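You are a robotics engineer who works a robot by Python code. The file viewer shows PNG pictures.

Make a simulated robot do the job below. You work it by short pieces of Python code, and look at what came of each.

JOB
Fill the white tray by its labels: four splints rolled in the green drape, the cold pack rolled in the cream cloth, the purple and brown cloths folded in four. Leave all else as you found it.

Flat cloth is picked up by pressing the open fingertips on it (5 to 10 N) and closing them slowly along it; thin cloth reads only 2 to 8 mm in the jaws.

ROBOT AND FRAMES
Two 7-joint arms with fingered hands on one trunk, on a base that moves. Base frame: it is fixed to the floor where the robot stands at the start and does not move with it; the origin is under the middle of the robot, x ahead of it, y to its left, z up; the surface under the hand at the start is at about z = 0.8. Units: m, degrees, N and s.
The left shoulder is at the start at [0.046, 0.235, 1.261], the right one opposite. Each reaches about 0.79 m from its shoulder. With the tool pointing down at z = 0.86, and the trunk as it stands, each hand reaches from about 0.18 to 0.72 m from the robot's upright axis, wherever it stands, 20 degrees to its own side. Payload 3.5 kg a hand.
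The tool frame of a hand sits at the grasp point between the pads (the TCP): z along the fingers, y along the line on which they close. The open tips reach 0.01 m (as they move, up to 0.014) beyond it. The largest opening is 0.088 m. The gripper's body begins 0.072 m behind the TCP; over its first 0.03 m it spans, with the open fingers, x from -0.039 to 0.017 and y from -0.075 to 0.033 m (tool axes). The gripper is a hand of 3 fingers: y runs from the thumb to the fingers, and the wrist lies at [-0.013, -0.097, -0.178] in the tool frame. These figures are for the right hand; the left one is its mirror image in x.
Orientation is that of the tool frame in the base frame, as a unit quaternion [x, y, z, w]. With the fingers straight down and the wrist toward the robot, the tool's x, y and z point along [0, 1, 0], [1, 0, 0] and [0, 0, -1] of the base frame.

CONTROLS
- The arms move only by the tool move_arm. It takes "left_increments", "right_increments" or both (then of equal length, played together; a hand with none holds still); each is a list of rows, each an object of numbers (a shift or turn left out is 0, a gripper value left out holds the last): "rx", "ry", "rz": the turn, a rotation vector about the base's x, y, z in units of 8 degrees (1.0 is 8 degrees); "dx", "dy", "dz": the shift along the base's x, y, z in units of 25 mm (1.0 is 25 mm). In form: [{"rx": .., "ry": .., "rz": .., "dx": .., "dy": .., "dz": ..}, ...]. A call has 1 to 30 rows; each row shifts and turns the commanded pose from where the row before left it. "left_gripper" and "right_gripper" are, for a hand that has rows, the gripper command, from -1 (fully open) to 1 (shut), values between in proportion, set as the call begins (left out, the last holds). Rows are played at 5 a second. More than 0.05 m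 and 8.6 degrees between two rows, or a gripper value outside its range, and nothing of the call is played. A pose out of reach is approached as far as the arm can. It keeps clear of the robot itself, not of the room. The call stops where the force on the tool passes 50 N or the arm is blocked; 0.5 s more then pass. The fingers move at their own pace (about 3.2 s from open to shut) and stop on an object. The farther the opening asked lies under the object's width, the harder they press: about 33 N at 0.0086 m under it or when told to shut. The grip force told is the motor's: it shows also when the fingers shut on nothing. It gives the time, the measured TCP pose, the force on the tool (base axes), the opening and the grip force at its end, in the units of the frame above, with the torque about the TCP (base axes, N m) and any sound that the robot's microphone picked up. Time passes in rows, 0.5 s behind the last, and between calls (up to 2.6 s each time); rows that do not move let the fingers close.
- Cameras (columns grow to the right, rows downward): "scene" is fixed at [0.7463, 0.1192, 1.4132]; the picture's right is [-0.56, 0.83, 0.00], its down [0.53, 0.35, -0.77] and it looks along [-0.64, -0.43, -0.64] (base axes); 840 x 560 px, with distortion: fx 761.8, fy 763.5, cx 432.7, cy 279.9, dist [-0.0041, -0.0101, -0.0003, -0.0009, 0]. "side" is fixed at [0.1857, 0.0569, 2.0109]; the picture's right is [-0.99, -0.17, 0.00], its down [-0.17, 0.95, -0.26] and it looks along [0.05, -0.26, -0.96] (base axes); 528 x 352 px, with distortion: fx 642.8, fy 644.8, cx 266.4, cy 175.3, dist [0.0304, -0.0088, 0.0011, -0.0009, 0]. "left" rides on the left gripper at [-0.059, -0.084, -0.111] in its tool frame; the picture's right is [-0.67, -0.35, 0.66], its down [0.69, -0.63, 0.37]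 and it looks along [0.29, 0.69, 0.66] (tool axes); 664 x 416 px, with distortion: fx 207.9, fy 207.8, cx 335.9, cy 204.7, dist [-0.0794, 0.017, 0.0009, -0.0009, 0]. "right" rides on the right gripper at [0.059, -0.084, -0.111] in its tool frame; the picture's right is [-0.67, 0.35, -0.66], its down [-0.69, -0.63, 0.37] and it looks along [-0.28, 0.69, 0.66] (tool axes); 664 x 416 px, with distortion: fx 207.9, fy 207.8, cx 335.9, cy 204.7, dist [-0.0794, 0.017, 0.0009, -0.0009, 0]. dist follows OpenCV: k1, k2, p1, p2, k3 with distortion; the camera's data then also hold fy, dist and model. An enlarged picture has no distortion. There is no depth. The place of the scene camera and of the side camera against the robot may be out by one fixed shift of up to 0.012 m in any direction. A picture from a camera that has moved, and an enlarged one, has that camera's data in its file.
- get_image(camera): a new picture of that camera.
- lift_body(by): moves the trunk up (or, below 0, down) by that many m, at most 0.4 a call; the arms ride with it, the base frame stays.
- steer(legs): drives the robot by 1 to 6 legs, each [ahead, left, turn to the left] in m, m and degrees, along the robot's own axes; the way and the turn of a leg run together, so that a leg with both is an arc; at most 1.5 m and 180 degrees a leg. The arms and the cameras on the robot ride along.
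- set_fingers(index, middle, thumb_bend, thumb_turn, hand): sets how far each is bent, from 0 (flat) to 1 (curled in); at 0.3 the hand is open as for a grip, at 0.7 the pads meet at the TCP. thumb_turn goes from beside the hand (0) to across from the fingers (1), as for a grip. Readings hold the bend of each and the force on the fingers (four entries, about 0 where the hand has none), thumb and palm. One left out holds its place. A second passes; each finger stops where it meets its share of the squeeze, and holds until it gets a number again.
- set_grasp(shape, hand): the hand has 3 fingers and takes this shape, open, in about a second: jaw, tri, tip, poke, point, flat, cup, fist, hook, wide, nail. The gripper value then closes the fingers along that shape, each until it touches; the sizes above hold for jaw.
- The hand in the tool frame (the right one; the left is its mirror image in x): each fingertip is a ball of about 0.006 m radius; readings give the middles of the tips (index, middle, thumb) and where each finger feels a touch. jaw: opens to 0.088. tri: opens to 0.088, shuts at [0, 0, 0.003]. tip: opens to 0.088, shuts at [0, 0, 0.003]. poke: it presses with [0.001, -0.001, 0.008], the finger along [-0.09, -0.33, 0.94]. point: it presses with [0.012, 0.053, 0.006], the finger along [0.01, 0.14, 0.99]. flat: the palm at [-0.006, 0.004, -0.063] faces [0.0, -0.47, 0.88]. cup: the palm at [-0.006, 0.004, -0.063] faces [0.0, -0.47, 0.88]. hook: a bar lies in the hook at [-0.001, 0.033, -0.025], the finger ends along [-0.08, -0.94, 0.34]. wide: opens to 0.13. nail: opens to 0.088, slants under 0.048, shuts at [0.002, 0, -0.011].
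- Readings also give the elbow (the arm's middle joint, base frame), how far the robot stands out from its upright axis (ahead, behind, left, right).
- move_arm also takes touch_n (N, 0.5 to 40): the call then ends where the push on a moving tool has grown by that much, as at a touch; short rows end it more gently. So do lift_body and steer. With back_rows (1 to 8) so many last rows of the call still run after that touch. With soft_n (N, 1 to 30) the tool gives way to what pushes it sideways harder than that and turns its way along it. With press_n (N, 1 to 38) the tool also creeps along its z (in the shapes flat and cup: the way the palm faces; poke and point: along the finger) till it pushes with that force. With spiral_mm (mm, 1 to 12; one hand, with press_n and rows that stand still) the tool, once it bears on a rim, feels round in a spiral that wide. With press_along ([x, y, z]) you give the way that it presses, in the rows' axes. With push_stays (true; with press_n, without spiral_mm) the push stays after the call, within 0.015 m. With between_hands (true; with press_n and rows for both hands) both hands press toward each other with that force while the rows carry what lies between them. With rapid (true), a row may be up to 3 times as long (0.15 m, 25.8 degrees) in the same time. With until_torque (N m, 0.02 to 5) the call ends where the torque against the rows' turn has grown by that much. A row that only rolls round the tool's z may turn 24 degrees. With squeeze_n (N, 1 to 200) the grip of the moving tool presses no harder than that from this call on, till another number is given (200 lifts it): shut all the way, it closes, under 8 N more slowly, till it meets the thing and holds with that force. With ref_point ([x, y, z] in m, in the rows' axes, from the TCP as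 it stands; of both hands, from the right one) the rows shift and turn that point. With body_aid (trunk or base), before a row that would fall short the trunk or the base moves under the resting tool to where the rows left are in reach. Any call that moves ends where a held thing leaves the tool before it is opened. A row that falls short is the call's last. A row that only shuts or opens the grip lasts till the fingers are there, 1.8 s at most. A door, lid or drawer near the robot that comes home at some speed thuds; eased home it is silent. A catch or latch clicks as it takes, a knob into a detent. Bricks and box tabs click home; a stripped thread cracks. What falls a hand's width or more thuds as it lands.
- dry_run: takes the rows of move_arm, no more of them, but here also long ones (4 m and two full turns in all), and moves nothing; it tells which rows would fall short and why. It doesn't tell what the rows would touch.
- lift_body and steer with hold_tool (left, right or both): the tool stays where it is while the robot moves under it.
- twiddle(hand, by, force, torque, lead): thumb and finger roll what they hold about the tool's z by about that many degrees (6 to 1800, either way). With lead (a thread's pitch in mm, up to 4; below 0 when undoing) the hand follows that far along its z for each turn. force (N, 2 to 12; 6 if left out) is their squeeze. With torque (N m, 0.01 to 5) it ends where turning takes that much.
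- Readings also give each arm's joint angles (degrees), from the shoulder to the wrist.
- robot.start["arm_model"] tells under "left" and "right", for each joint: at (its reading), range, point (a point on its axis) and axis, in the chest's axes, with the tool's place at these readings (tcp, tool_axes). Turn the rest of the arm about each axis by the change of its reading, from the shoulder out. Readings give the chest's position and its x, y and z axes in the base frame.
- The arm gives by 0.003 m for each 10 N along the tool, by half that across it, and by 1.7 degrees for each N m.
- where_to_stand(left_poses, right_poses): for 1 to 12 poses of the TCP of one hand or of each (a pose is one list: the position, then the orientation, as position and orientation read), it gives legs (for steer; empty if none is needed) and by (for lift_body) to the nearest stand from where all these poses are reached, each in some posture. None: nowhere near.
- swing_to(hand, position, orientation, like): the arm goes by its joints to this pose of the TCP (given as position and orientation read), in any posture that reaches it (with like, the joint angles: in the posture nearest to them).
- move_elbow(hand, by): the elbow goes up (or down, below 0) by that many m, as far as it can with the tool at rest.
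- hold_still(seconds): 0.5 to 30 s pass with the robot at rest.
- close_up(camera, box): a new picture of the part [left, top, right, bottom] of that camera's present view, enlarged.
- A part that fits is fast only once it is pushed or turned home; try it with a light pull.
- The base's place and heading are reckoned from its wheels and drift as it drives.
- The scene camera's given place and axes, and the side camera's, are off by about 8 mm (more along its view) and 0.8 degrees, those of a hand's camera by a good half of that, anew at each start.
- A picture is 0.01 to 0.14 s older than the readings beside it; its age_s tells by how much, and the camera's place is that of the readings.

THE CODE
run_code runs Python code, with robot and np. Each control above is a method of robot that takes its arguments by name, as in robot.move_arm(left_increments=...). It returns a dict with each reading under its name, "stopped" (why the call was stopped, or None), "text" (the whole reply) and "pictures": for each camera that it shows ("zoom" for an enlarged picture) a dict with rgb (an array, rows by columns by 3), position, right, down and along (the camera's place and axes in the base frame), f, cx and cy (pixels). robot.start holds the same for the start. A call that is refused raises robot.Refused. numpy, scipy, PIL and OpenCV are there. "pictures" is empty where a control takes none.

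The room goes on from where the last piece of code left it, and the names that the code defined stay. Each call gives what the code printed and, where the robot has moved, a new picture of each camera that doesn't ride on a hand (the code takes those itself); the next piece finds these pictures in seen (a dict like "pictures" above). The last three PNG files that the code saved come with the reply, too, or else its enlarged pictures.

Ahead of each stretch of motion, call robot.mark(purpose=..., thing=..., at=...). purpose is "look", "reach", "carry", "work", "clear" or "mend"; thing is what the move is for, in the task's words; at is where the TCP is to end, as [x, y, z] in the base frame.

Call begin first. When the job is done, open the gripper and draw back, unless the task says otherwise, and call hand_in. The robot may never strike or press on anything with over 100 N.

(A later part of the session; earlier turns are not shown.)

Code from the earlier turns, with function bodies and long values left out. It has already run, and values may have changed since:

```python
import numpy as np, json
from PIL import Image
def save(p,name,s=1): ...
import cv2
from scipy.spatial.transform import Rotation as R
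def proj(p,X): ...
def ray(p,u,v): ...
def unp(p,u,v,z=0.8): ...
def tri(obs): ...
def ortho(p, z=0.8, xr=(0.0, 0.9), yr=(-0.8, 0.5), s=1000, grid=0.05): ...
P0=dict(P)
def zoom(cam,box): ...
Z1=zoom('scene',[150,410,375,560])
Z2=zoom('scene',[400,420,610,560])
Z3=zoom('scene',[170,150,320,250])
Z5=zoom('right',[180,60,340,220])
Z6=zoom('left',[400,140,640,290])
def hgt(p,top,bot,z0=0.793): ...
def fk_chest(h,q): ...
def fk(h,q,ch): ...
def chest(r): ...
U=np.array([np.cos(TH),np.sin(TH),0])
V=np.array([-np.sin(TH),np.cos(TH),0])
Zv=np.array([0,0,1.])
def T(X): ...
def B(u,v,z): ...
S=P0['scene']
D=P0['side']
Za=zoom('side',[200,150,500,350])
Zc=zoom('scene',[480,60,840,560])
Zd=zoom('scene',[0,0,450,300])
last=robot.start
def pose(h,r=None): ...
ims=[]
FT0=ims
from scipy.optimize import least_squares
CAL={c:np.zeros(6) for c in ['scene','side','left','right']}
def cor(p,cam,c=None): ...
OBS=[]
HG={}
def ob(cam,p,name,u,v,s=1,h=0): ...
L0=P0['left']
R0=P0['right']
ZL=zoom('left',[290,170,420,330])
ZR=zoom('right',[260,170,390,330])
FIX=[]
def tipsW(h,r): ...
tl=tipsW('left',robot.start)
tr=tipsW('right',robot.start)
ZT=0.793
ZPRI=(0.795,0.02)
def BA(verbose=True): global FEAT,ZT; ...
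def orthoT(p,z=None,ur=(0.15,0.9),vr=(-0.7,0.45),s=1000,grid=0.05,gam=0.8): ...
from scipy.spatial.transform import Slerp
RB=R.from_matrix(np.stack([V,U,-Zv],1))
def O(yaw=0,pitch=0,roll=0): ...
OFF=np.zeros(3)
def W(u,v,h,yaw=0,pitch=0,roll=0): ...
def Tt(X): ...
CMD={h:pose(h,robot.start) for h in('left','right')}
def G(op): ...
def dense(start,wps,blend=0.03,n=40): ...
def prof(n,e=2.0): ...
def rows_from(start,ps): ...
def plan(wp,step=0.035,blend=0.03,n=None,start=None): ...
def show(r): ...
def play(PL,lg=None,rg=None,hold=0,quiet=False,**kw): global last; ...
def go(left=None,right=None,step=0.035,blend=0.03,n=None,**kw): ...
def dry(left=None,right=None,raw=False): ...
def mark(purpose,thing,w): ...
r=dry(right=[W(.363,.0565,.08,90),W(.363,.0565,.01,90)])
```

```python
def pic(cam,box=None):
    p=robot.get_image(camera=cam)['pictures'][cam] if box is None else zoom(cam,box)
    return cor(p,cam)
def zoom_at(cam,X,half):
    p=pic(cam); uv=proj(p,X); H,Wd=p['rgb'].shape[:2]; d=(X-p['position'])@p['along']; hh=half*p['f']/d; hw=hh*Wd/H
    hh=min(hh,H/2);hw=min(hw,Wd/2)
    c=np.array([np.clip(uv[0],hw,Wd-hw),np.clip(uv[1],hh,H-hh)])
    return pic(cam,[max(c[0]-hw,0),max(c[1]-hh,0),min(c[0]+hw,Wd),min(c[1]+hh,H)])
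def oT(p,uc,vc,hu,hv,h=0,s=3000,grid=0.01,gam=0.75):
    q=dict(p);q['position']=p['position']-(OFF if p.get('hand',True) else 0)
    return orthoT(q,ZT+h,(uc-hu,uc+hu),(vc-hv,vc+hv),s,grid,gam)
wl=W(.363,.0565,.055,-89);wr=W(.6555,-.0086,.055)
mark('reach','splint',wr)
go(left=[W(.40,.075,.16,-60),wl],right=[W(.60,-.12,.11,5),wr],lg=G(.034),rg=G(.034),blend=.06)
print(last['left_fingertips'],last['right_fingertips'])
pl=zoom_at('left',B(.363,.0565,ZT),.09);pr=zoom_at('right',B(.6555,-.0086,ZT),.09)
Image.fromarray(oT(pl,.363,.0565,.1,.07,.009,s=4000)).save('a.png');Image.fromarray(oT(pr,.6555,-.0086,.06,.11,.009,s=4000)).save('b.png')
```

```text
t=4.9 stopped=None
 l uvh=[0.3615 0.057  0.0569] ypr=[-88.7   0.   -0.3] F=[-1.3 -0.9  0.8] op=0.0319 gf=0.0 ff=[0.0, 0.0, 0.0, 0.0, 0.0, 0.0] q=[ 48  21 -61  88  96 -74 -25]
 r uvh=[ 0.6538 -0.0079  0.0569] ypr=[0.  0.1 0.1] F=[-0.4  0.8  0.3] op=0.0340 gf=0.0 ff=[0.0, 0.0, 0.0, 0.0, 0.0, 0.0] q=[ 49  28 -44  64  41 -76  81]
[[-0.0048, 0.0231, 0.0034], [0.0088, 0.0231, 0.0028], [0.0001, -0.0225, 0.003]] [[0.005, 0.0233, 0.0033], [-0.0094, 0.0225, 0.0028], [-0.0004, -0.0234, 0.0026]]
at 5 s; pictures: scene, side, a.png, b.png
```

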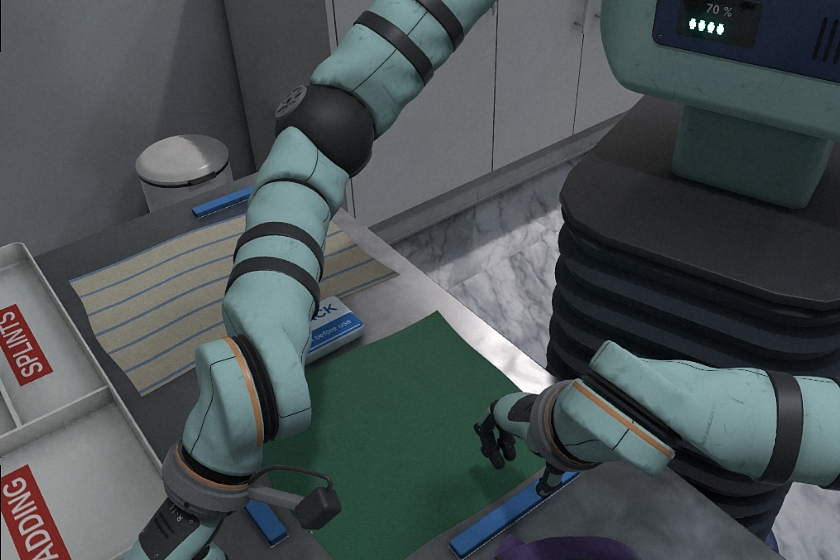

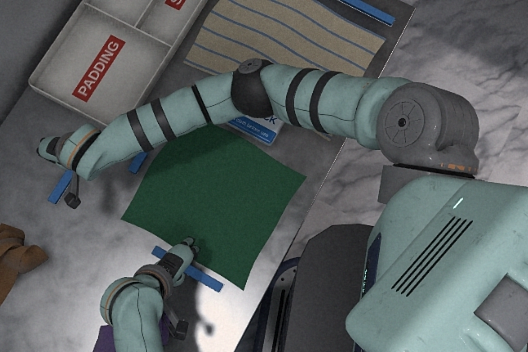

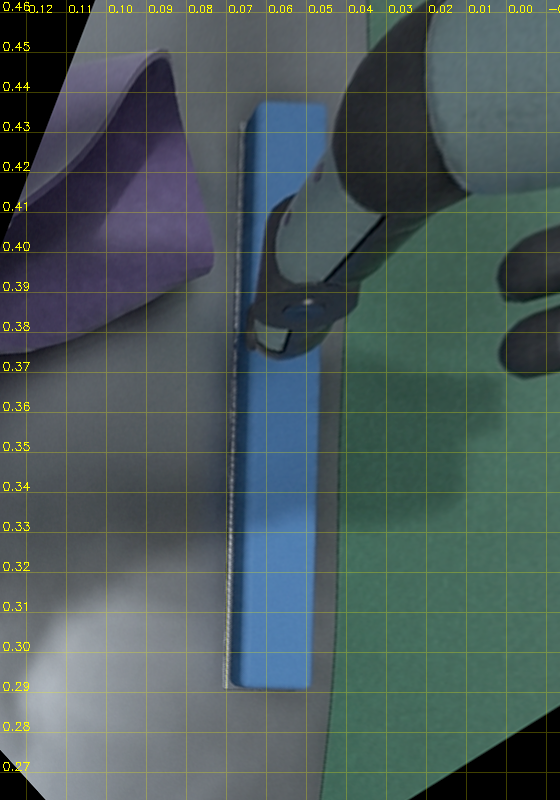

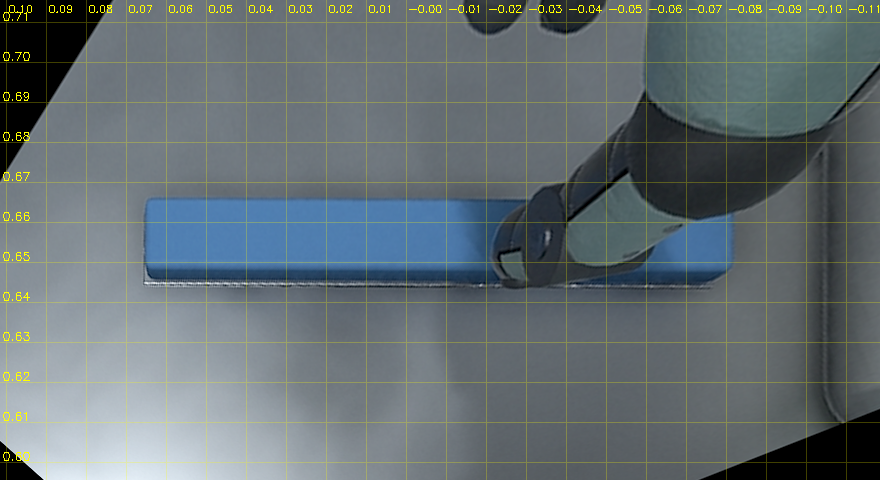

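```python
print(last['text'])
for h in ['left','right']:
    p,Rm,pts,axs=fk(h,last[h+'_joint angles'],chest(last));print(Tt(p).round(4),Tt(pose(h)[0]).round(4))
r=robot.get_image(camera='left');print(r['text']);
q=r['pictures']['left'];p,Rq=pose('left');print(Rq.inv().apply(q['position']-p))
p,Rq=pose('left',robot.start);print(Rq.inv().apply(P0['left']['position']-p))
```

```text
time_s: 4.9
left_position: [0.3619, -0.0543, 0.8572]
left_orientation: [0.99, -0.141, -0.003, 0.0]
left_contact_force: [-1.5, -0.5, 0.8]
left_moment: [0.04, -0.32, 0.17]
left_opening: 0.0319
left_grasp_force: 0.0
left_shape: jaw
left_bend: [0.54, 0.54, 0.55, 1.0]
left_finger forces: [0.0, 0.0, 0.0, 0.0, 0.0, 0.0]
left_fingertips: [[-0.0048, 0.0231, 0.0034], [0.0088, 0.0231, 0.0028], [0.0001, -0.0225, 0.003]]
left_joint angles: [48.1, 20.7, -60.6, 87.6, 95.5, -74.5, -25.0]
left_elbow: [0.265, 0.289, 1.053]
right_position: [0.6212, -0.2041, 0.8572]
right_orientation: [0.806, 0.591, 0.001, 0.0]
right_contact_force: [-0.1, 0.9, 0.3]
right_moment: [-0.23, -0.01, 0.01]
right_opening: 0.034
right_grasp_force: 0.0
right_shape: jaw
right_bend: [0.55, 0.55, 0.55, 1.0]
right_finger forces: [0.0, 0.0, 0.0, 0.0, 0.0, 0.0]
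right_fingertips: [[0.005, 0.0233, 0.0033], [-0.0094, 0.0225, 0.0028], [-0.0004, -0.0234, 0.0026]]
right_joint angles: [49.3, 27.7, -44.2, 64.1, 40.7, -75.5, 80.9]
right_elbow: [0.273, -0.325, 1.076]
left joints allow a turn about the tool's z of: [210.0, -110.0]
right joints allow a turn about the tool's z of: [50.0, -80.0]
trunk travel left (down, up): [-0.319, 0.135]
robot x, y, heading: [0.0043, 0.0025, -0.1]
stands out: [0.67, 0.23, 0.36, 0.4]
chest position: [-0.0114, -0.0005, 1.2443]
chest axes: [[0.9986, 0.0, -0.0527], [0.0, 1.0, 0.0004], [0.0527, -0.0004, 0.9986]]
[0.3596 0.0577 0.0591] [0.3615 0.057  0.0569]
[ 0.6517 -0.0064  0.0596] [ 0.6538 -0.0079  0.0569]
taken
[-0.05879063 -0.08485497 -0.11142457]
[-0.0581852  -0.0843     -0.11136504]
at 5 s; pictures: none, as the robot has not moved
```

```python
wl=W(.3645,.058,.018,-91.7);wr=W(.657,-.008,.016)
mark('reach','splint',W(.657,-.008,.01))
go(left=wl,right=wr,step=.015)
def down(h,dz,step=.001,touch=5,**kw):
    p,r=CMD[h];n=int(np.ceil(dz/step))
    return play({h:[(p-Zv*step*(i+1),r) for i in range(n)]},touch_n=touch,**kw)
r=down('right',.011)
print(r['text'])
```

```text
t=6.0 stopped=None
 l uvh=[0.3648 0.0583 0.0178] ypr=[-91.6   0.1   0. ] F=[-2.4 -1.4  1.7] op=0.0319 gf=0.1 ff=[0.1, 0.0, 0.0, 0.0, 0.1, 0.0] q=[ 46  18 -61  79  96 -73 -36]
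 r uvh=[ 0.6577 -0.0077  0.0156] ypr=[0.  0.1 0.1] F=[-1.   0.9  1.2] op=0.0340 gf=0.0 ff=[0.0, 0.1, 0.0, 0.1, 0.0, 0.0] q=[ 50  24 -46  54  36 -66  78]
t=8.6 stopped=stopped in row 11 (right hand): the force on the tool changed by as much as was asked; the commanded pose now lies on the row's line, as far along as the tool got
 l uvh=[0.3647 0.0584 0.0179] ypr=[-91.6  -0.    0. ] F=[-2.7 -1.2  1.1] op=0.0319 gf=0.1 ff=[0.0, 0.1, 0.1, 0.0, 0.0, 0.0] q=[ 46  18 -61  79  96 -73 -35]
 r uvh=[ 0.6578 -0.0084  0.0101] ypr=[ 0.  -0.   0.2] F=[-0.9  1.   2.4] op=0.0324 gf=0.1 ff=[0.0, 0.1, 0.0, 0.0, 1.7, 0.0] q=[ 50  24 -46  52  36 -64  78]
time_s: 8.6
left_position: [0.3654, -0.054, 0.8182]
left_orientation: [0.986, -0.166, 0.0, 0.0]
left_contact_force: [-2.9, -0.3, 1.1]
left_moment: [0.08, -0.42, 0.18]
left_opening: 0.0319
left_grasp_force: 0.1
left_shape: jaw
left_bend: [0.54, 0.54, 0.55, 1.0]
left_finger forces: [0.0, 0.1, 0.1, 0.0, 0.0, 0.0]
left_fingertips: [[-0.0048, 0.0231, 0.0034], [0.0088, 0.0231, 0.0028], [0.0001, -0.0225, 0.003]]
left_joint angles: [45.9, 17.5, -60.9, 79.3, 95.8, -72.8, -35.4]
left_elbow: [0.256, 0.275, 1.04]
right_position: [0.6248, -0.2058, 0.8104]
right_orientation: [0.806, 0.591, 0.001, -0.001]
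right_contact_force: [-0.6, 1.2, 2.4]
right_moment: [-0.08, 0.08, -0.07]
right_opening: 0.0324
right_grasp_force: 0.1
right_shape: jaw
right_bend: [0.55, 0.55, 0.57, 1.0]
right_finger forces: [0.0, 0.1, 0.0, 0.0, 1.7, 0.0]
right_fingertips: [[0.005, 0.0233, 0.0033], [-0.0094, 0.0225, 0.0028], [0.0001, -0.023, 0.0034]]
right_touch: [-, -, [0.0025, -0.0274, 0.0092]]
right_joint angles: [49.6, 23.5, -46.5, 52.5, 35.7, -64.5, 77.7]
right_elbow: [0.274, -0.304, 1.069]
right joints allow a turn about the tool's z of: [40.0, -40.0]
trunk travel left (down, up): [-0.32, 0.135]
robot x, y, heading: [0.0043, 0.0025, -0.1]
stands out: [0.68, 0.23, 0.34, 0.38]
chest position: [-0.0116, -0.0005, 1.2443]
chest axes: [[0.9986, 0.0, -0.0526], [0.0, 1.0, 0.0004], [0.0526, -0.0004, 0.9986]]
stopped in row 11 (right hand): the force on the tool changed by as much as was asked; the commanded pose now lies on the row's line, as far along as the tool got
at 9 s; pictures: scene, side
```

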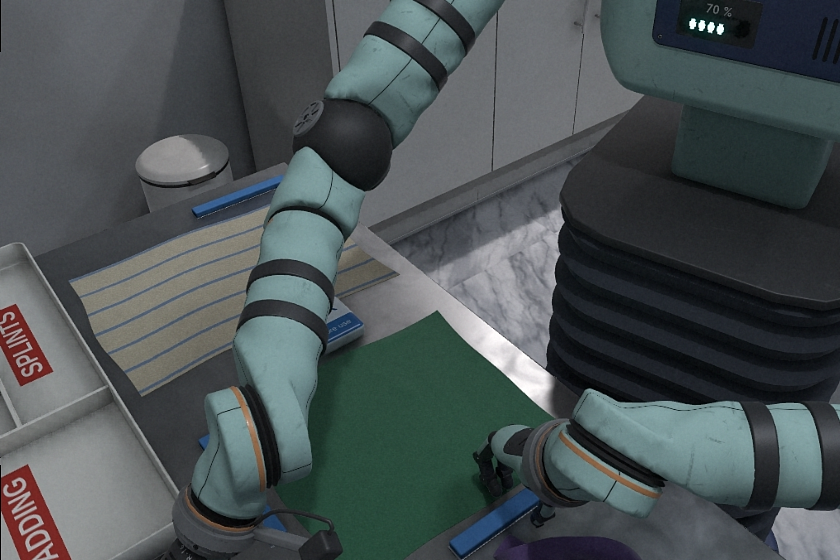

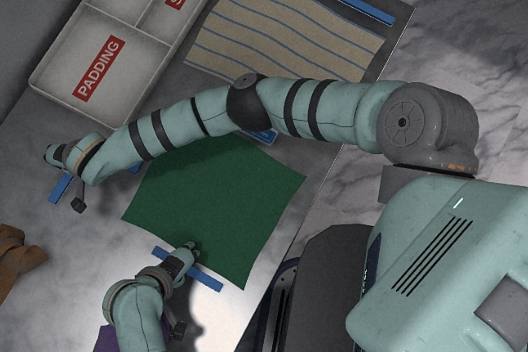

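```python
ZT=0.8011
mark('reach','splint',W(.3645,.058,.0106))
go(left=W(.3645,.058,.0106,-91.7),right=W(.6575,-.008,.0100),n=3)
print(last.get('left_touch'),last.get('right_touch'))
def stay(hs,n=1): return {h:[CMD[h]]*n for h in hs}
r=play(stay(['left','right'],3),lg=1,rg=1,squeeze_n=9)
print(last.get('left_touch'),last.get('right_touch'),last['left_fingertips'],last['right_fingertips'])
save(zoom_at('left',CMD['left'][0],.06),'a.png',1.5);save(zoom_at('right',CMD['right'][0],.06),'b.png',1.5)
```

```text
t=9.7 stopped=None
 l uvh=[0.3645 0.0586 0.0104] ypr=[-91.6  -0.    0. ] F=[-1.4 -0.8  1.5] op=0.0319 gf=0.0 ff=[0.0, 0.0, 0.0, 0.0, 0.1, 0.0] q=[ 46  17 -61  78  96 -72 -37]
 r uvh=[ 0.6573 -0.0075  0.009 ] ypr=[ 0.  -0.4 -0.3] F=[-0.9  0.8  0.4] op=0.0354 gf=0.2 ff=[0.0, 0.0, 0.0, 0.0, 0.1, 0.0] q=[ 50  23 -46  52  36 -65  78]
None None
t=11.6 stopped=None
 l uvh=[0.3645 0.0585 0.0105] ypr=[-91.6  -0.    0. ] F=[-1.5 -0.9  1.6] op=0.0146 gf=9.0 ff=[6.8, 2.2, 0.0, 0.0, 8.9, 0.0] q=[ 46  17 -61  78  96 -72 -37]
 r uvh=[ 0.6573 -0.0075  0.0092] ypr=[ 0.  -0.4 -0.3] F=[-0.7  0.9  0.9] op=0.0146 gf=9.0 ff=[4.6, 3.8, 0.1, 0.1, 8.3, 0.0] q=[ 50  23 -46  52  36 -65  78]
[[-0.0056, 0.0072, 0.0047], [0.0102, 0.0082, 0.0032], [0.0001, -0.0116, 0.0032]] [[0.0056, 0.008, 0.0033], [-0.0085, 0.0068, 0.004], [0.0001, -0.0117, 0.0016]] [[-0.005, 0.0111, 0.0037], [0.0086, 0.0123, 0.0029], [0.0001, -0.0159, 0.0021]] [[0.0057, 0.0121, 0.0036], [-0.0105, 0.0113, 0.0032], [-0.0002, -0.0155, 0.003]]
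at 12 s; pictures: scene, side, a.png, b.png
```

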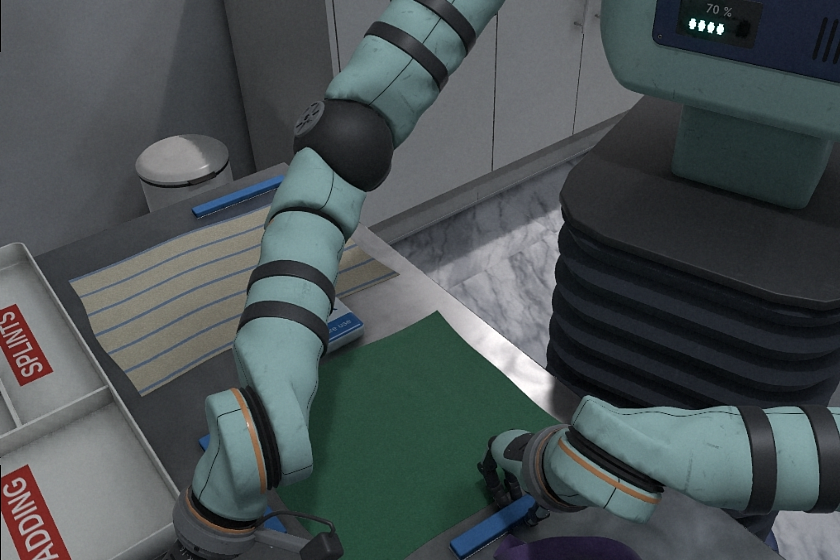

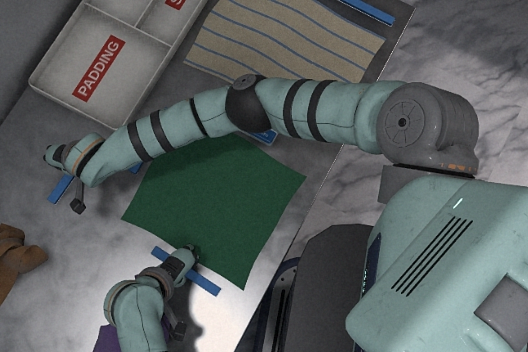

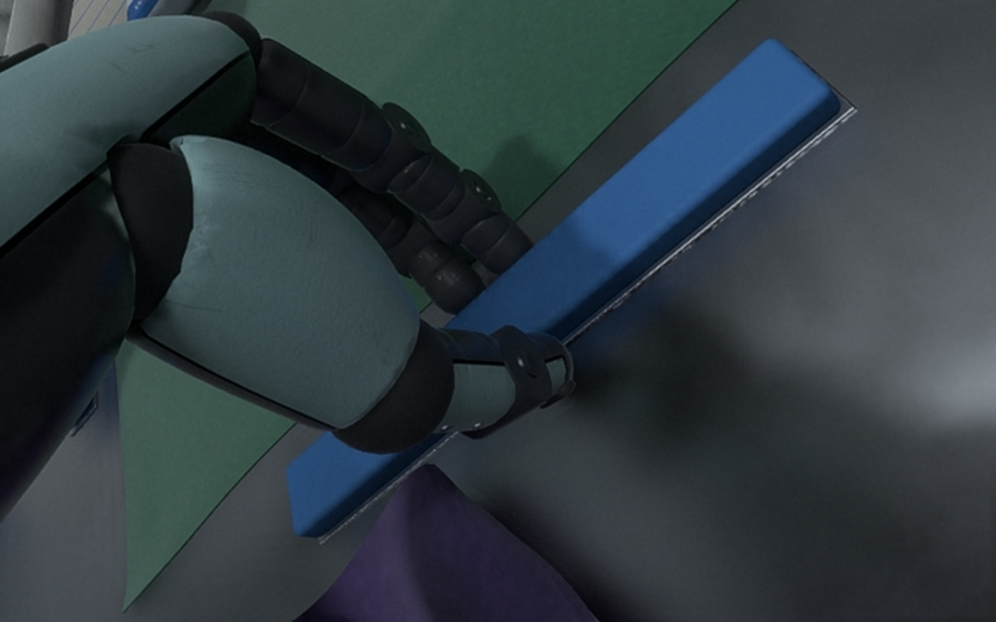

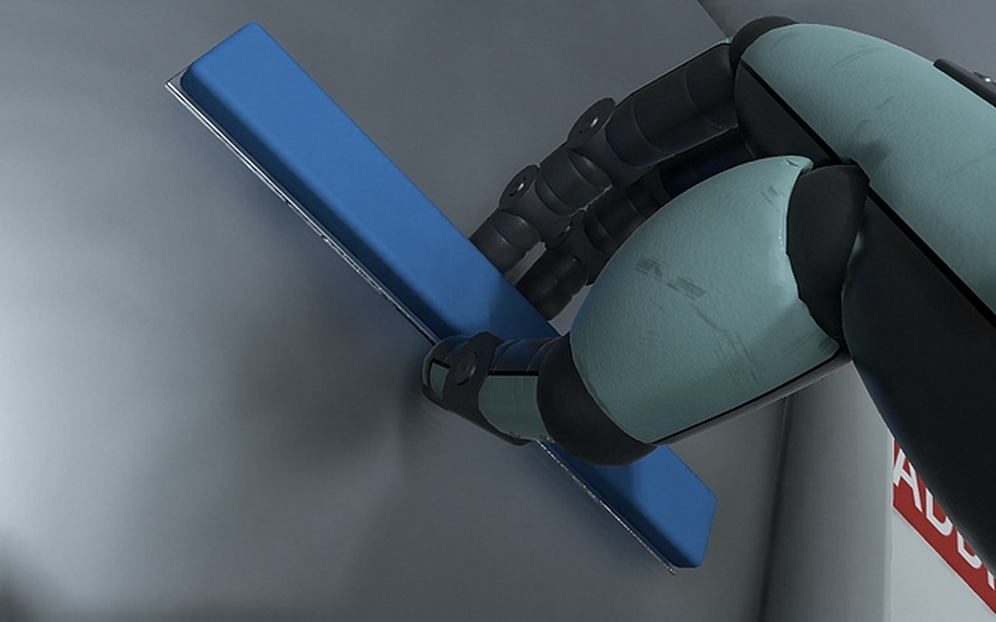

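```python
def splint_fit(p,uc,vc,h,hu=.1,hv=.1,s=3000,name=None):
    im=oT(p,uc,vc,hu,hv,h,s=s,grid=0,gam=1).astype(float)
    r,g,b=im[...,0],im[...,1],im[...,2]
    m=(b>1.9*r)&(b>1.25*g)&(b>50)
    th=np.percentile(b[m],70)*0.8; m&=b>th
    m=cv2.morphologyEx(m.astype(np.uint8),cv2.MORPH_OPEN,np.ones((5,5),np.uint8))
    ys,xs=np.nonzero(m);pts=np.stack([uc+hu-ys/s,vc+hv-xs/s],1)
    (cu,cv_),(a,b_),ang=cv2.minAreaRect((pts*1000).astype(np.float32))
    if a<b_: a,b_,ang=b_,a,ang+90
    ang=(ang+45)%180-45
    print('centre %.4f %.4f size %.1f %.1f ang(from u) %.1f'%(cu/1000,cv_/1000,a,b_,ang))
    if name: Image.fromarray(oT(p,uc,vc,hu,hv,h,s=s)).save(name)
    return cu/1000,cv_/1000,ang
splint_fit(zoom_at('left',CMD['left'][0],.075),.3645,.058,.009,.1,.05,name='a.png')
splint_fit(zoom_at('right',CMD['right'][0],.075),.657,-.008,.009,.05,.1,name='b.png')
```

```text
centre 0.3645 0.0606 size 144.7 17.0 ang(from u) -4.9
centre 0.6541 -0.0073 size 144.5 17.2 ang(from u) 87.1
at 12 s; pictures: a.png, b.png
```

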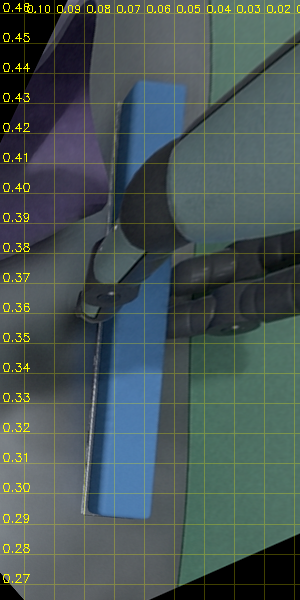

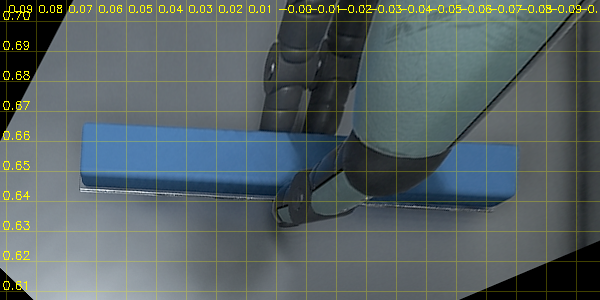

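```python
VC=-0.092
wr=W(.412,VC,.0125,2.9)
mark('carry','splint',wr)
go(right=[W(.6575,-.008,.06),W(.412,VC,.06,2.9),W(.412,VC,.02,2.9)],left=[W(.3645,.056,.07,-91.7),W(.40,.15,.11,-35)],blend=.04)
go(right=wr,n=3)
print(last.get('right_touch'))
splint_fit(zoom_at('right',CMD['right'][0],.075),.41,VC,.012,.05,.1,name='b.png')
```

```text
t=14.5 stopped=None
 l uvh=[0.4002 0.15   0.1104] ypr=[-35.2  -0.3   0.1] F=[-1.6 -2.1  0.5] op=0.0146 gf=8.9 ff=[7.2, 2.0, 0.1, 0.0, 9.1, 0.0] q=[ 43  34 -53 107  64 -76  37]
 r uvh=[ 0.4107 -0.0921  0.02  ] ypr=[3.  0.3 0. ] F=[-0.9  0.3 -0.1] op=0.0143 gf=8.7 ff=[4.6, 3.9, 0.1, 0.0, 8.3, 0.1] q=[ 12  44 -47 121  28 -96 103]
t=15.6 stopped=None
 l uvh=[0.4    0.1499 0.11  ] ypr=[-35.2  -0.3  -0. ] F=[-1.6 -2.1  0.7] op=0.0146 gf=9.1 ff=[7.2, 1.9, 0.0, 0.0, 9.1, 0.0] q=[ 43  34 -52 107  64 -75  37]
 r uvh=[ 0.4128 -0.0922  0.0128] ypr=[3.  0.3 0. ] F=[-0.7  1.3  0.3] op=0.0143 gf=9.3 ff=[4.6, 3.8, 0.1, 0.0, 8.3, 0.0] q=[ 12  43 -47 119  27 -94 103]
[[0.0059, 0.0079, 0.0033], [-0.0113, 0.0069, 0.0037], [0.0004, -0.0122, 0.0029]]
centre 0.4105 -0.0922 size 144.3 17.0 ang(from u) 90.0
at 16 s; pictures: scene, side, b.png
```

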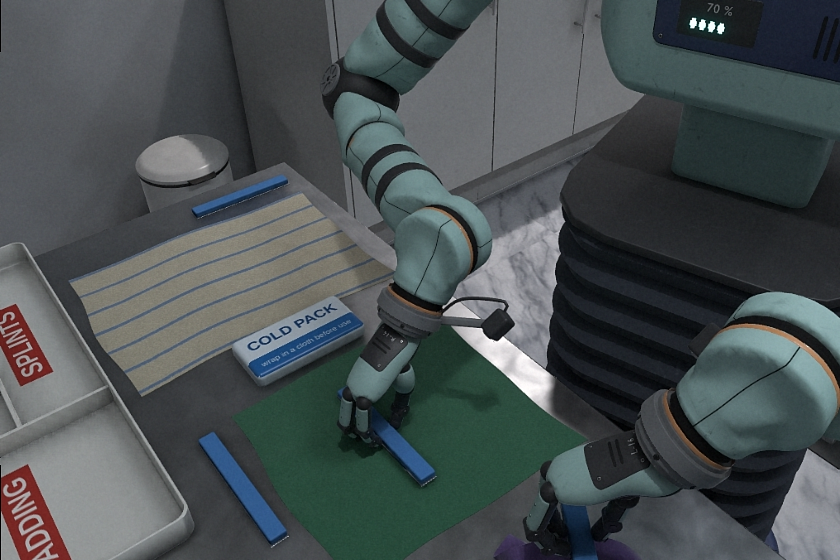

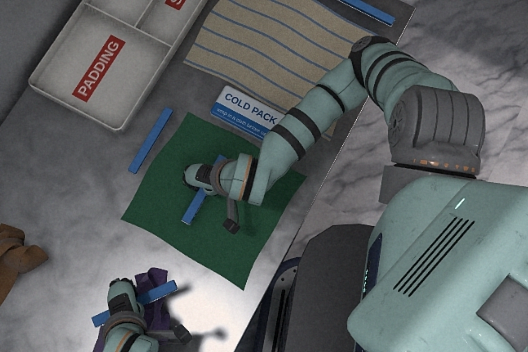

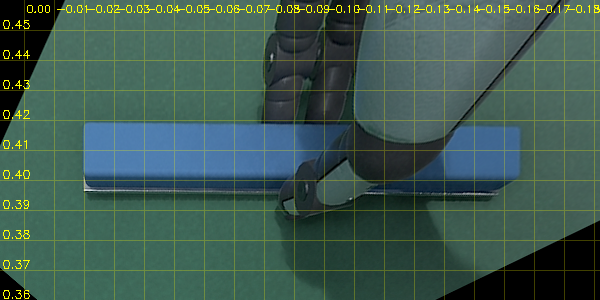

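```python
uD,vD,aD=splint_fit(zoom_at('scene',B(.314,-.589,ZT),.08),.314,-.589,.009,.1,.035)
mark('clear','splint',W(.4125,VC,.0115))
go(right=W(.4125,VC,.0115,2.9),n=3,rg=G(.03),quiet=True)
wl=W(.432,VC,.0215,3.3);wr=W(uD,vD,.05,aD-90)
mark('carry','splint',wl)
go(right=[W(.4125,VC,.07,2.9),W(.40,-.40,.10,-50),W(uD,vD,.075,aD-90),wr],left=[W(.42,.10,.10,-15),W(.432,VC+.02,.06,3.3),W(.432,VC,.035,3.3)],rg=G(.034),blend=.04)
pl=zoom_at('left',CMD['left'][0]-Zv*.02,.085)
Image.fromarray(oT(pl,.42,VC,.05,.1,.011,s=4000)).save('a.png')
splint_fit(zoom_at('right',B(uD,vD,ZT),.085),uD,vD,.009,.1,.04,name='b.png')
```

```text
centre 0.3151 -0.5849 size 145.1 17.9 ang(from u) -1.5
t=21.1 stopped=None
 l uvh=[ 0.4319 -0.0931  0.0348] ypr=[3.2 0.3 0. ] F=[-2.4 -1.6 -0.1] op=0.0143 gf=8.4 ff=[7.9, 1.9, 0.0, 0.0, 9.6, 0.0] q=[ 62 -14 -81  58  42 -84 107]
 r uvh=[ 0.3158 -0.5856  0.0504] ypr=[-91.6  -0.    0. ] F=[ 0.1  0.8 -0.4] op=0.0332 gf=0.1 ff=[0.0, 0.0, 0.1, 0.0, 0.1, 0.0] q=[-40  58  18 104  56 -98 139]
centre 0.3118 -0.5873 size 144.8 17.0 ang(from u) -1.5
at 21 s; pictures: scene, side, a.png, b.png
```

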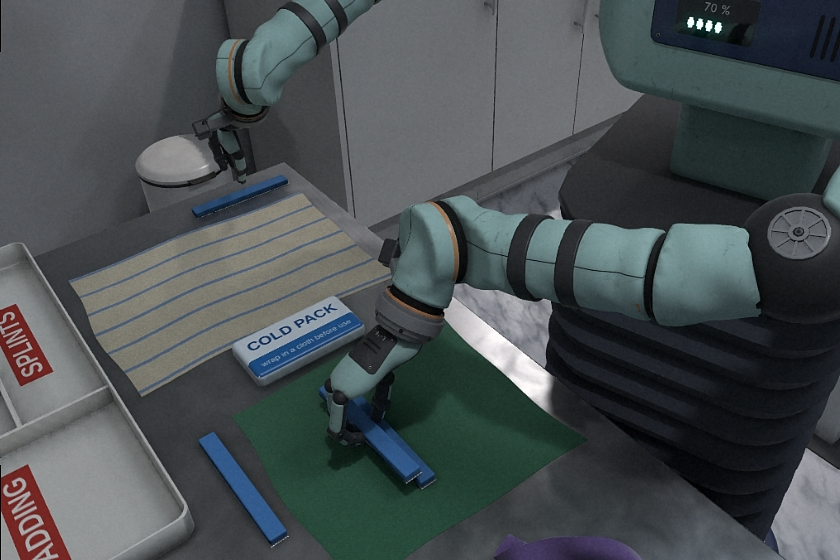

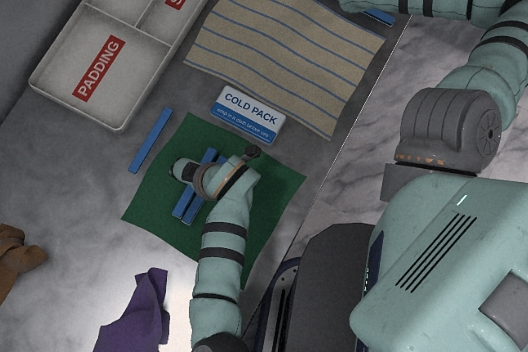

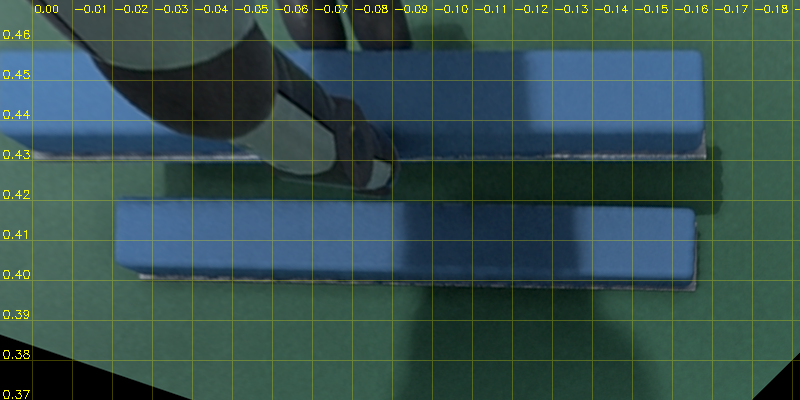

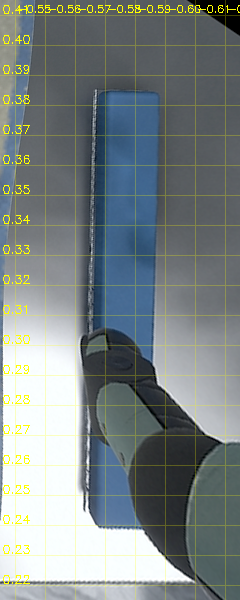

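```python
wl=W(.4325,-.093,.0203,2.4);wr=W(.312,-.5873,.0098,-91.5)
mark('carry','splint',wl)
go(left=wl,right=wr,step=.012)
print(last.get('left_touch'),last.get('right_touch'))
r=play(stay(['left','right'],3),lg=G(.028),rg=1,squeeze_n=9)
pl=zoom_at('left',CMD['left'][0]-Zv*.01,.085)
Image.fromarray(oT(pl,.42,VC,.05,.1,.011,s=4000)).save('a.png')
uD2,vD2,aD2=splint_fit(zoom_at('right',B(uD,vD,ZT),.085),uD,vD,.009,.1,.04,name='b.png')
```

```text
t=22.7 stopped=None
 l uvh=[ 0.4321 -0.0931  0.0195] ypr=[ 2.7 -0.1 -0.2] F=[-2.1 -3.2  0.7] op=0.0143 gf=8.7 ff=[7.8, 1.9, 0.1, 0.0, 9.7, 0.0] q=[ 64 -15 -86  55  44 -79 108]
 r uvh=[ 0.3118 -0.587   0.0095] ypr=[-91.6  -0.1  -0. ] F=[-0.2  0.7  0.4] op=0.0332 gf=0.1 ff=[0.0, 0.1, 0.1, 0.0, 0.1, 0.0] q=[-36  55  12  99  49 -92 137]
[[-0.0055, 0.0083, 0.0037], [0.0088, 0.0076, 0.0031], [-0.002, -0.0112, 0.0026]] None
t=24.7 stopped=None
 l uvh=[ 0.4322 -0.0931  0.0196] ypr=[ 2.7 -0.1 -0.2] F=[-2.  -3.2  1.1] op=0.0270 gf=0.1 ff=[0.1, 0.0, 0.1, 0.1, 0.1, 0.0] q=[ 64 -15 -86  55  44 -79 108]
 r uvh=[ 0.3118 -0.587   0.0098] ypr=[-91.6  -0.    0. ] F=[-0.4  0.6  0.9] op=0.0143 gf=9.4 ff=[4.3, 3.8, 0.0, 0.0, 8.3, 0.0] q=[-36  55  12  99  49 -92 137]
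centre 0.3122 -0.5846 size 144.5 17.1 ang(from u) -5.2
at 25 s; pictures: scene, side, a.png, b.png
```

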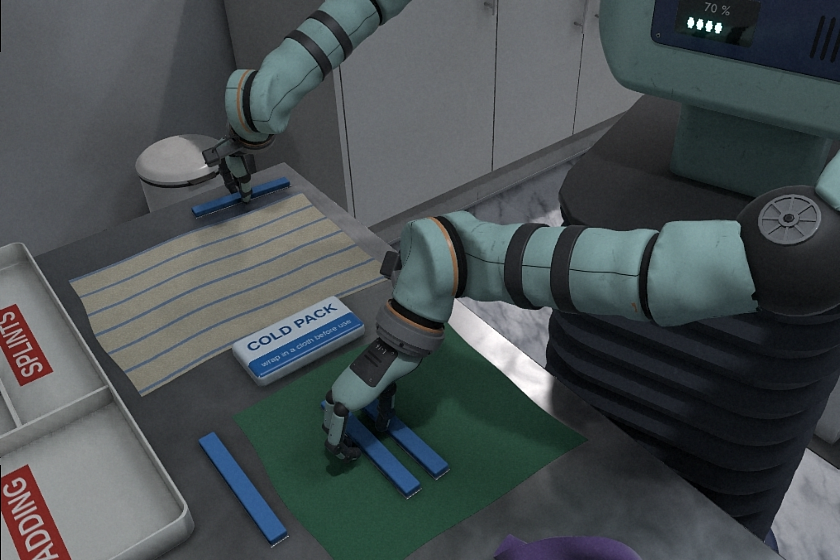

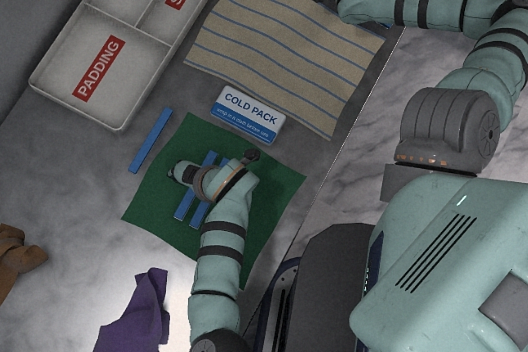

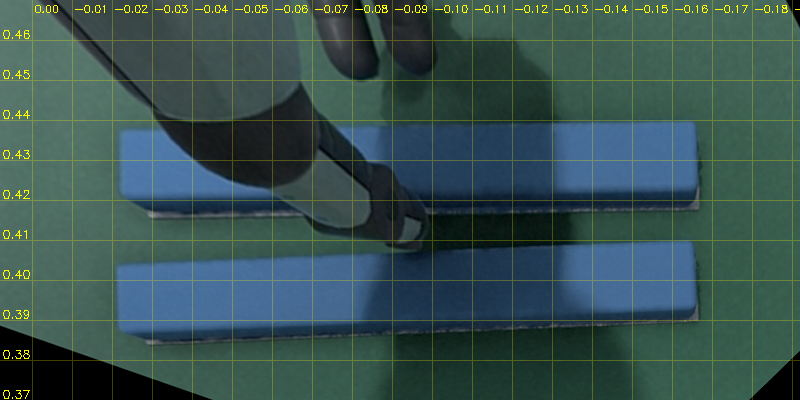

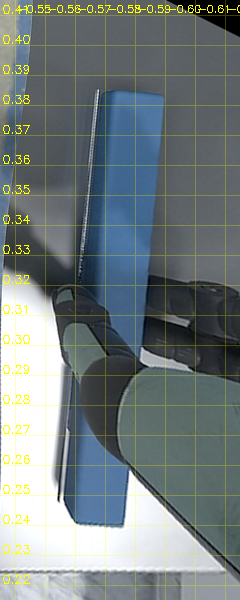

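```python
wr=W(.401,-.093,.0215,6.0)
mark('carry','splint',wr)
go(left=[W(.4325,-.093,.07,2.4),W(.47,.17,.13,0)],right=[W(.312,-.5873,.07,-91.5),W(.39,-.36,.09,-40),W(.401,-.093,.07,6),W(.401,-.093,.032,6)],blend=.04)
pr=zoom_at('right',CMD['right'][0]-Zv*.01,.085)
Image.fromarray(np.vstack([oT(pr,.41,VC,.045,.1,.011,s=4000),oT(pr,.41,VC,.045,.1,.031,s=4000)])).save('a.png')
```

```text
t=29.2 stopped=None
 l uvh=[0.4698 0.1699 0.1309] ypr=[ 0.3 -0.   0.2] F=[-2.6 -1.8  0. ] op=0.0270 gf=0.0 ff=[0.1, 0.1, 0.0, 0.1, 0.1, 0.1] q=[ 73  36 -82  98  59 -73  94]
 r uvh=[ 0.4014 -0.0927  0.0317] ypr=[6.1 0.2 0. ] F=[0.  0.9 0.3] op=0.0140 gf=9.2 ff=[3.9, 4.3, 0.0, 0.0, 8.3, 0.0] q=[ 10  44 -45 124  29 -96 100]
at 29 s; pictures: scene, side, a.png
```

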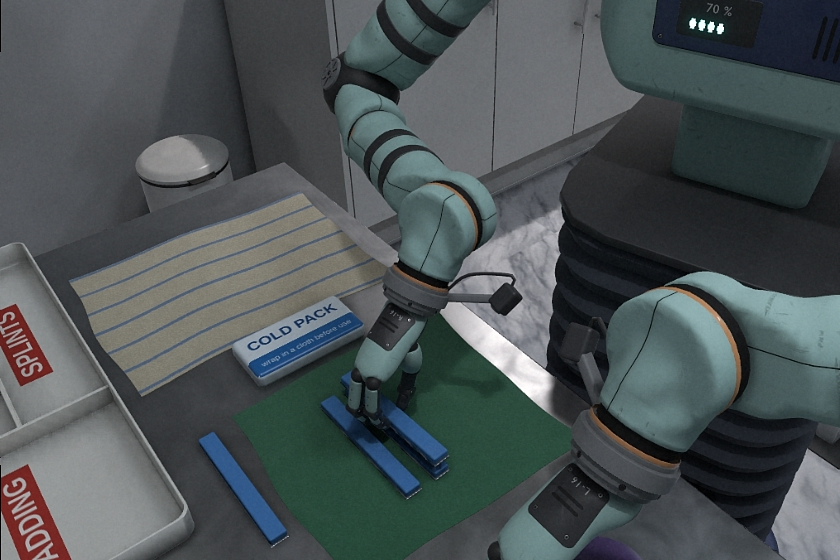

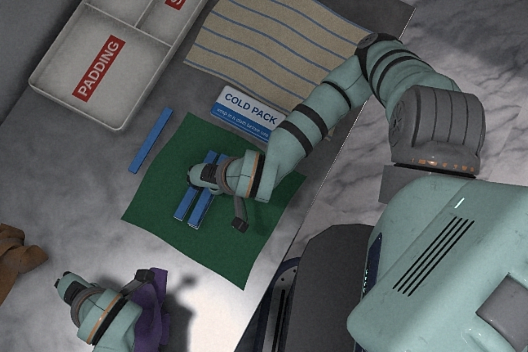

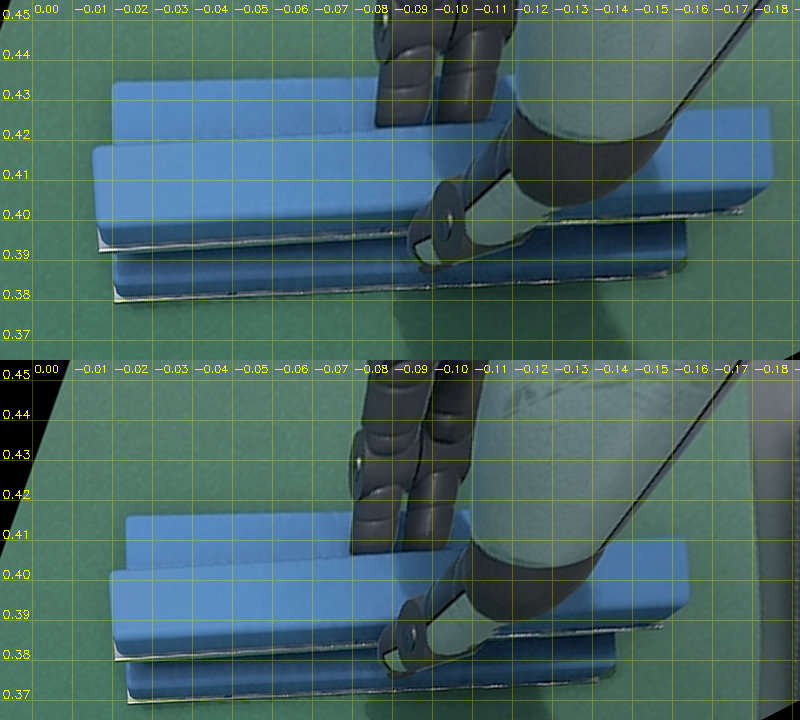

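```python
wr=W(.4005,-.0932,.0218,5.6)
mark('carry','splint',wr)
go(right=wr,step=.008)
play(stay(['right'],2),rg=G(.027),quiet=True)
wr=W(.5535,-.131,.0098)
mark('reach','splint',wr)
go(right=[W(.4005,-.0932,.06,5.6),W(.5535,-.131,.06),W(.5535,-.131,.035)],rg=G(.034))
uB,vB,aB=splint_fit(zoom_at('right',B(.5535,-.131,ZT),.085),.5535,-.131,.009,.04,.1,name='b.png')
save(zoom_at('scene',B(.415,-.093,ZT),.06),'a.png')
```

```text
t=29.9 stopped=None
 l uvh=[0.47   0.1698 0.1307] ypr=[ 0.3 -0.   0.2] F=[-2.5 -1.6  0. ] op=0.0270 gf=0.0 ff=[0.1, 0.0, 0.0, 0.0, 0.1, 0.0] q=[ 73  36 -82  98  59 -74  94]
 r uvh=[ 0.4002 -0.0932  0.022 ] ypr=[5.6 0.2 0.1] F=[ 0.4 -0.1 -0.4] op=0.0140 gf=9.6 ff=[3.9, 4.5, 0.0, 0.1, 8.4, 0.0] q=[ 10  44 -46 123  27 -94 100]
t=33.3 stopped=None
 l uvh=[0.4699 0.1701 0.1307] ypr=[ 0.3 -0.   0.2] F=[-2.5 -2.4  1. ] op=0.0270 gf=0.1 ff=[0.0, 0.1, 0.1, 0.0, 0.1, 0.0] q=[ 73  36 -82  98  59 -73  94]
 r uvh=[ 0.5531 -0.1307  0.0345] ypr=[ 0.3 -0.1 -0.2] F=[ 0.6 -0.5  0.9] op=0.0316 gf=0.0 ff=[0.0, 0.1, 0.0, 0.0, 0.1, 0.0] q=[ 24  46 -38  99  40 -81  86]
centre 0.5522 -0.1300 size 144.7 16.7 ang(from u) 90.0
at 33 s; pictures: scene, side, b.png, a.png
```

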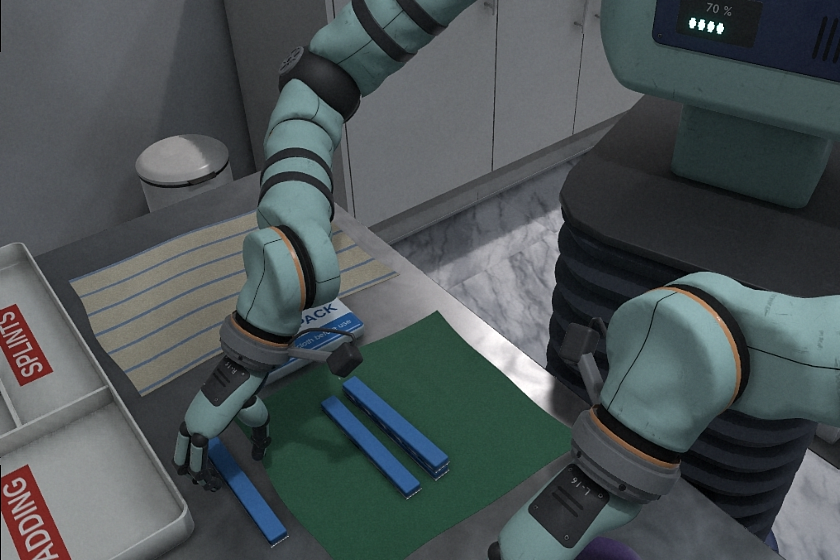

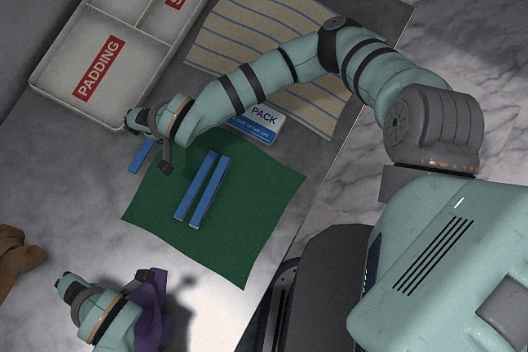

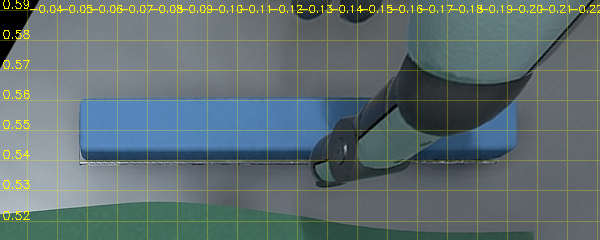

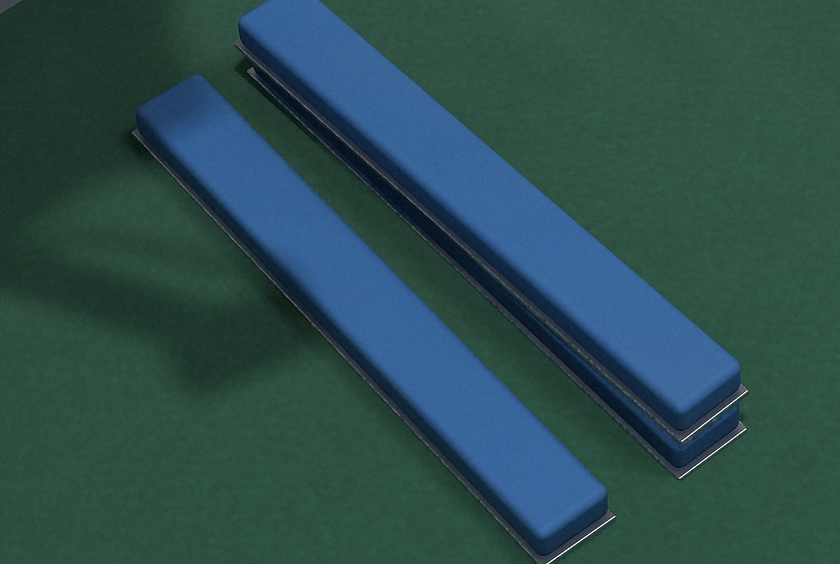

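```python
wr=W(.553,-.130,.0100)
mark('reach','splint',wr)
go(right=wr,step=.012,quiet=True)
play(stay(['right'],3),rg=1,squeeze_n=9)
uB,vB,aB=splint_fit(zoom_at('right',B(.5535,-.131,ZT),.085),.5535,-.131,.009,.04,.1)
p=Tt(CMD['right'][0]);yw=90.7-aB
wr=W(.430+p[0]-uB,-.0925+p[1]-vB,.036,yw)
mark('carry','splint',wr)
go(right=[W(.553,-.130,.06),(wr[0]+Zv*.024,wr[1]),wr])
pr=zoom_at('right',CMD['right'][0]-Zv*.01,.085)
Image.fromarray(np.vstack([oT(pr,.42,VC,.045,.1,.002,s=4000),oT(pr,.42,VC,.045,.1,.0265,s=4000)])).save('a.png')
print(last['right_bend'],last['right_fingertips'])
```

```text
t=36.1 stopped=None
 l uvh=[0.4701 0.1702 0.1305] ypr=[ 0.3 -0.   0.2] F=[-2.7 -2.4  0.8] op=0.0270 gf=0.0 ff=[0.0, 0.1, 0.0, 0.0, 0.0, 0.1] q=[ 73  36 -82  98  59 -73  94]
 r uvh=[ 0.5531 -0.13    0.0102] ypr=[-0.3 -0.   0.2] F=[-0.2  0.3  0.9] op=0.0149 gf=8.8 ff=[4.4, 4.6, 0.0, 0.1, 9.1, 0.1] q=[ 23  44 -39  95  36 -76  86]
centre 0.5520 -0.1301 size 144.9 16.9 ang(from u) 86.9
t=38.1 stopped=None
 l uvh=[0.4703 0.1702 0.1305] ypr=[ 0.3 -0.   0.2] F=[-2.5 -2.3  1.1] op=0.0270 gf=0.1 ff=[0.1, 0.0, 0.0, 0.0, 0.1, 0.0] q=[ 73  36 -82  98  59 -73  94]
 r uvh=[ 0.4318 -0.0923  0.0356] ypr=[3.7 0.2 0. ] F=[-0.6 -0.4 -0.6] op=0.0135 gf=8.8 ff=[4.1, 4.6, 0.0, 0.1, 8.6, 0.0] q=[ 13  44 -43 120  32 -96  99]
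[0.63, 0.63, 0.63, 1.0] [[0.0044, 0.0129, 0.0034], [-0.0095, 0.0128, 0.0042], [0.0004, -0.0154, 0.0028]]
at 38 s; pictures: scene, side, a.png
```

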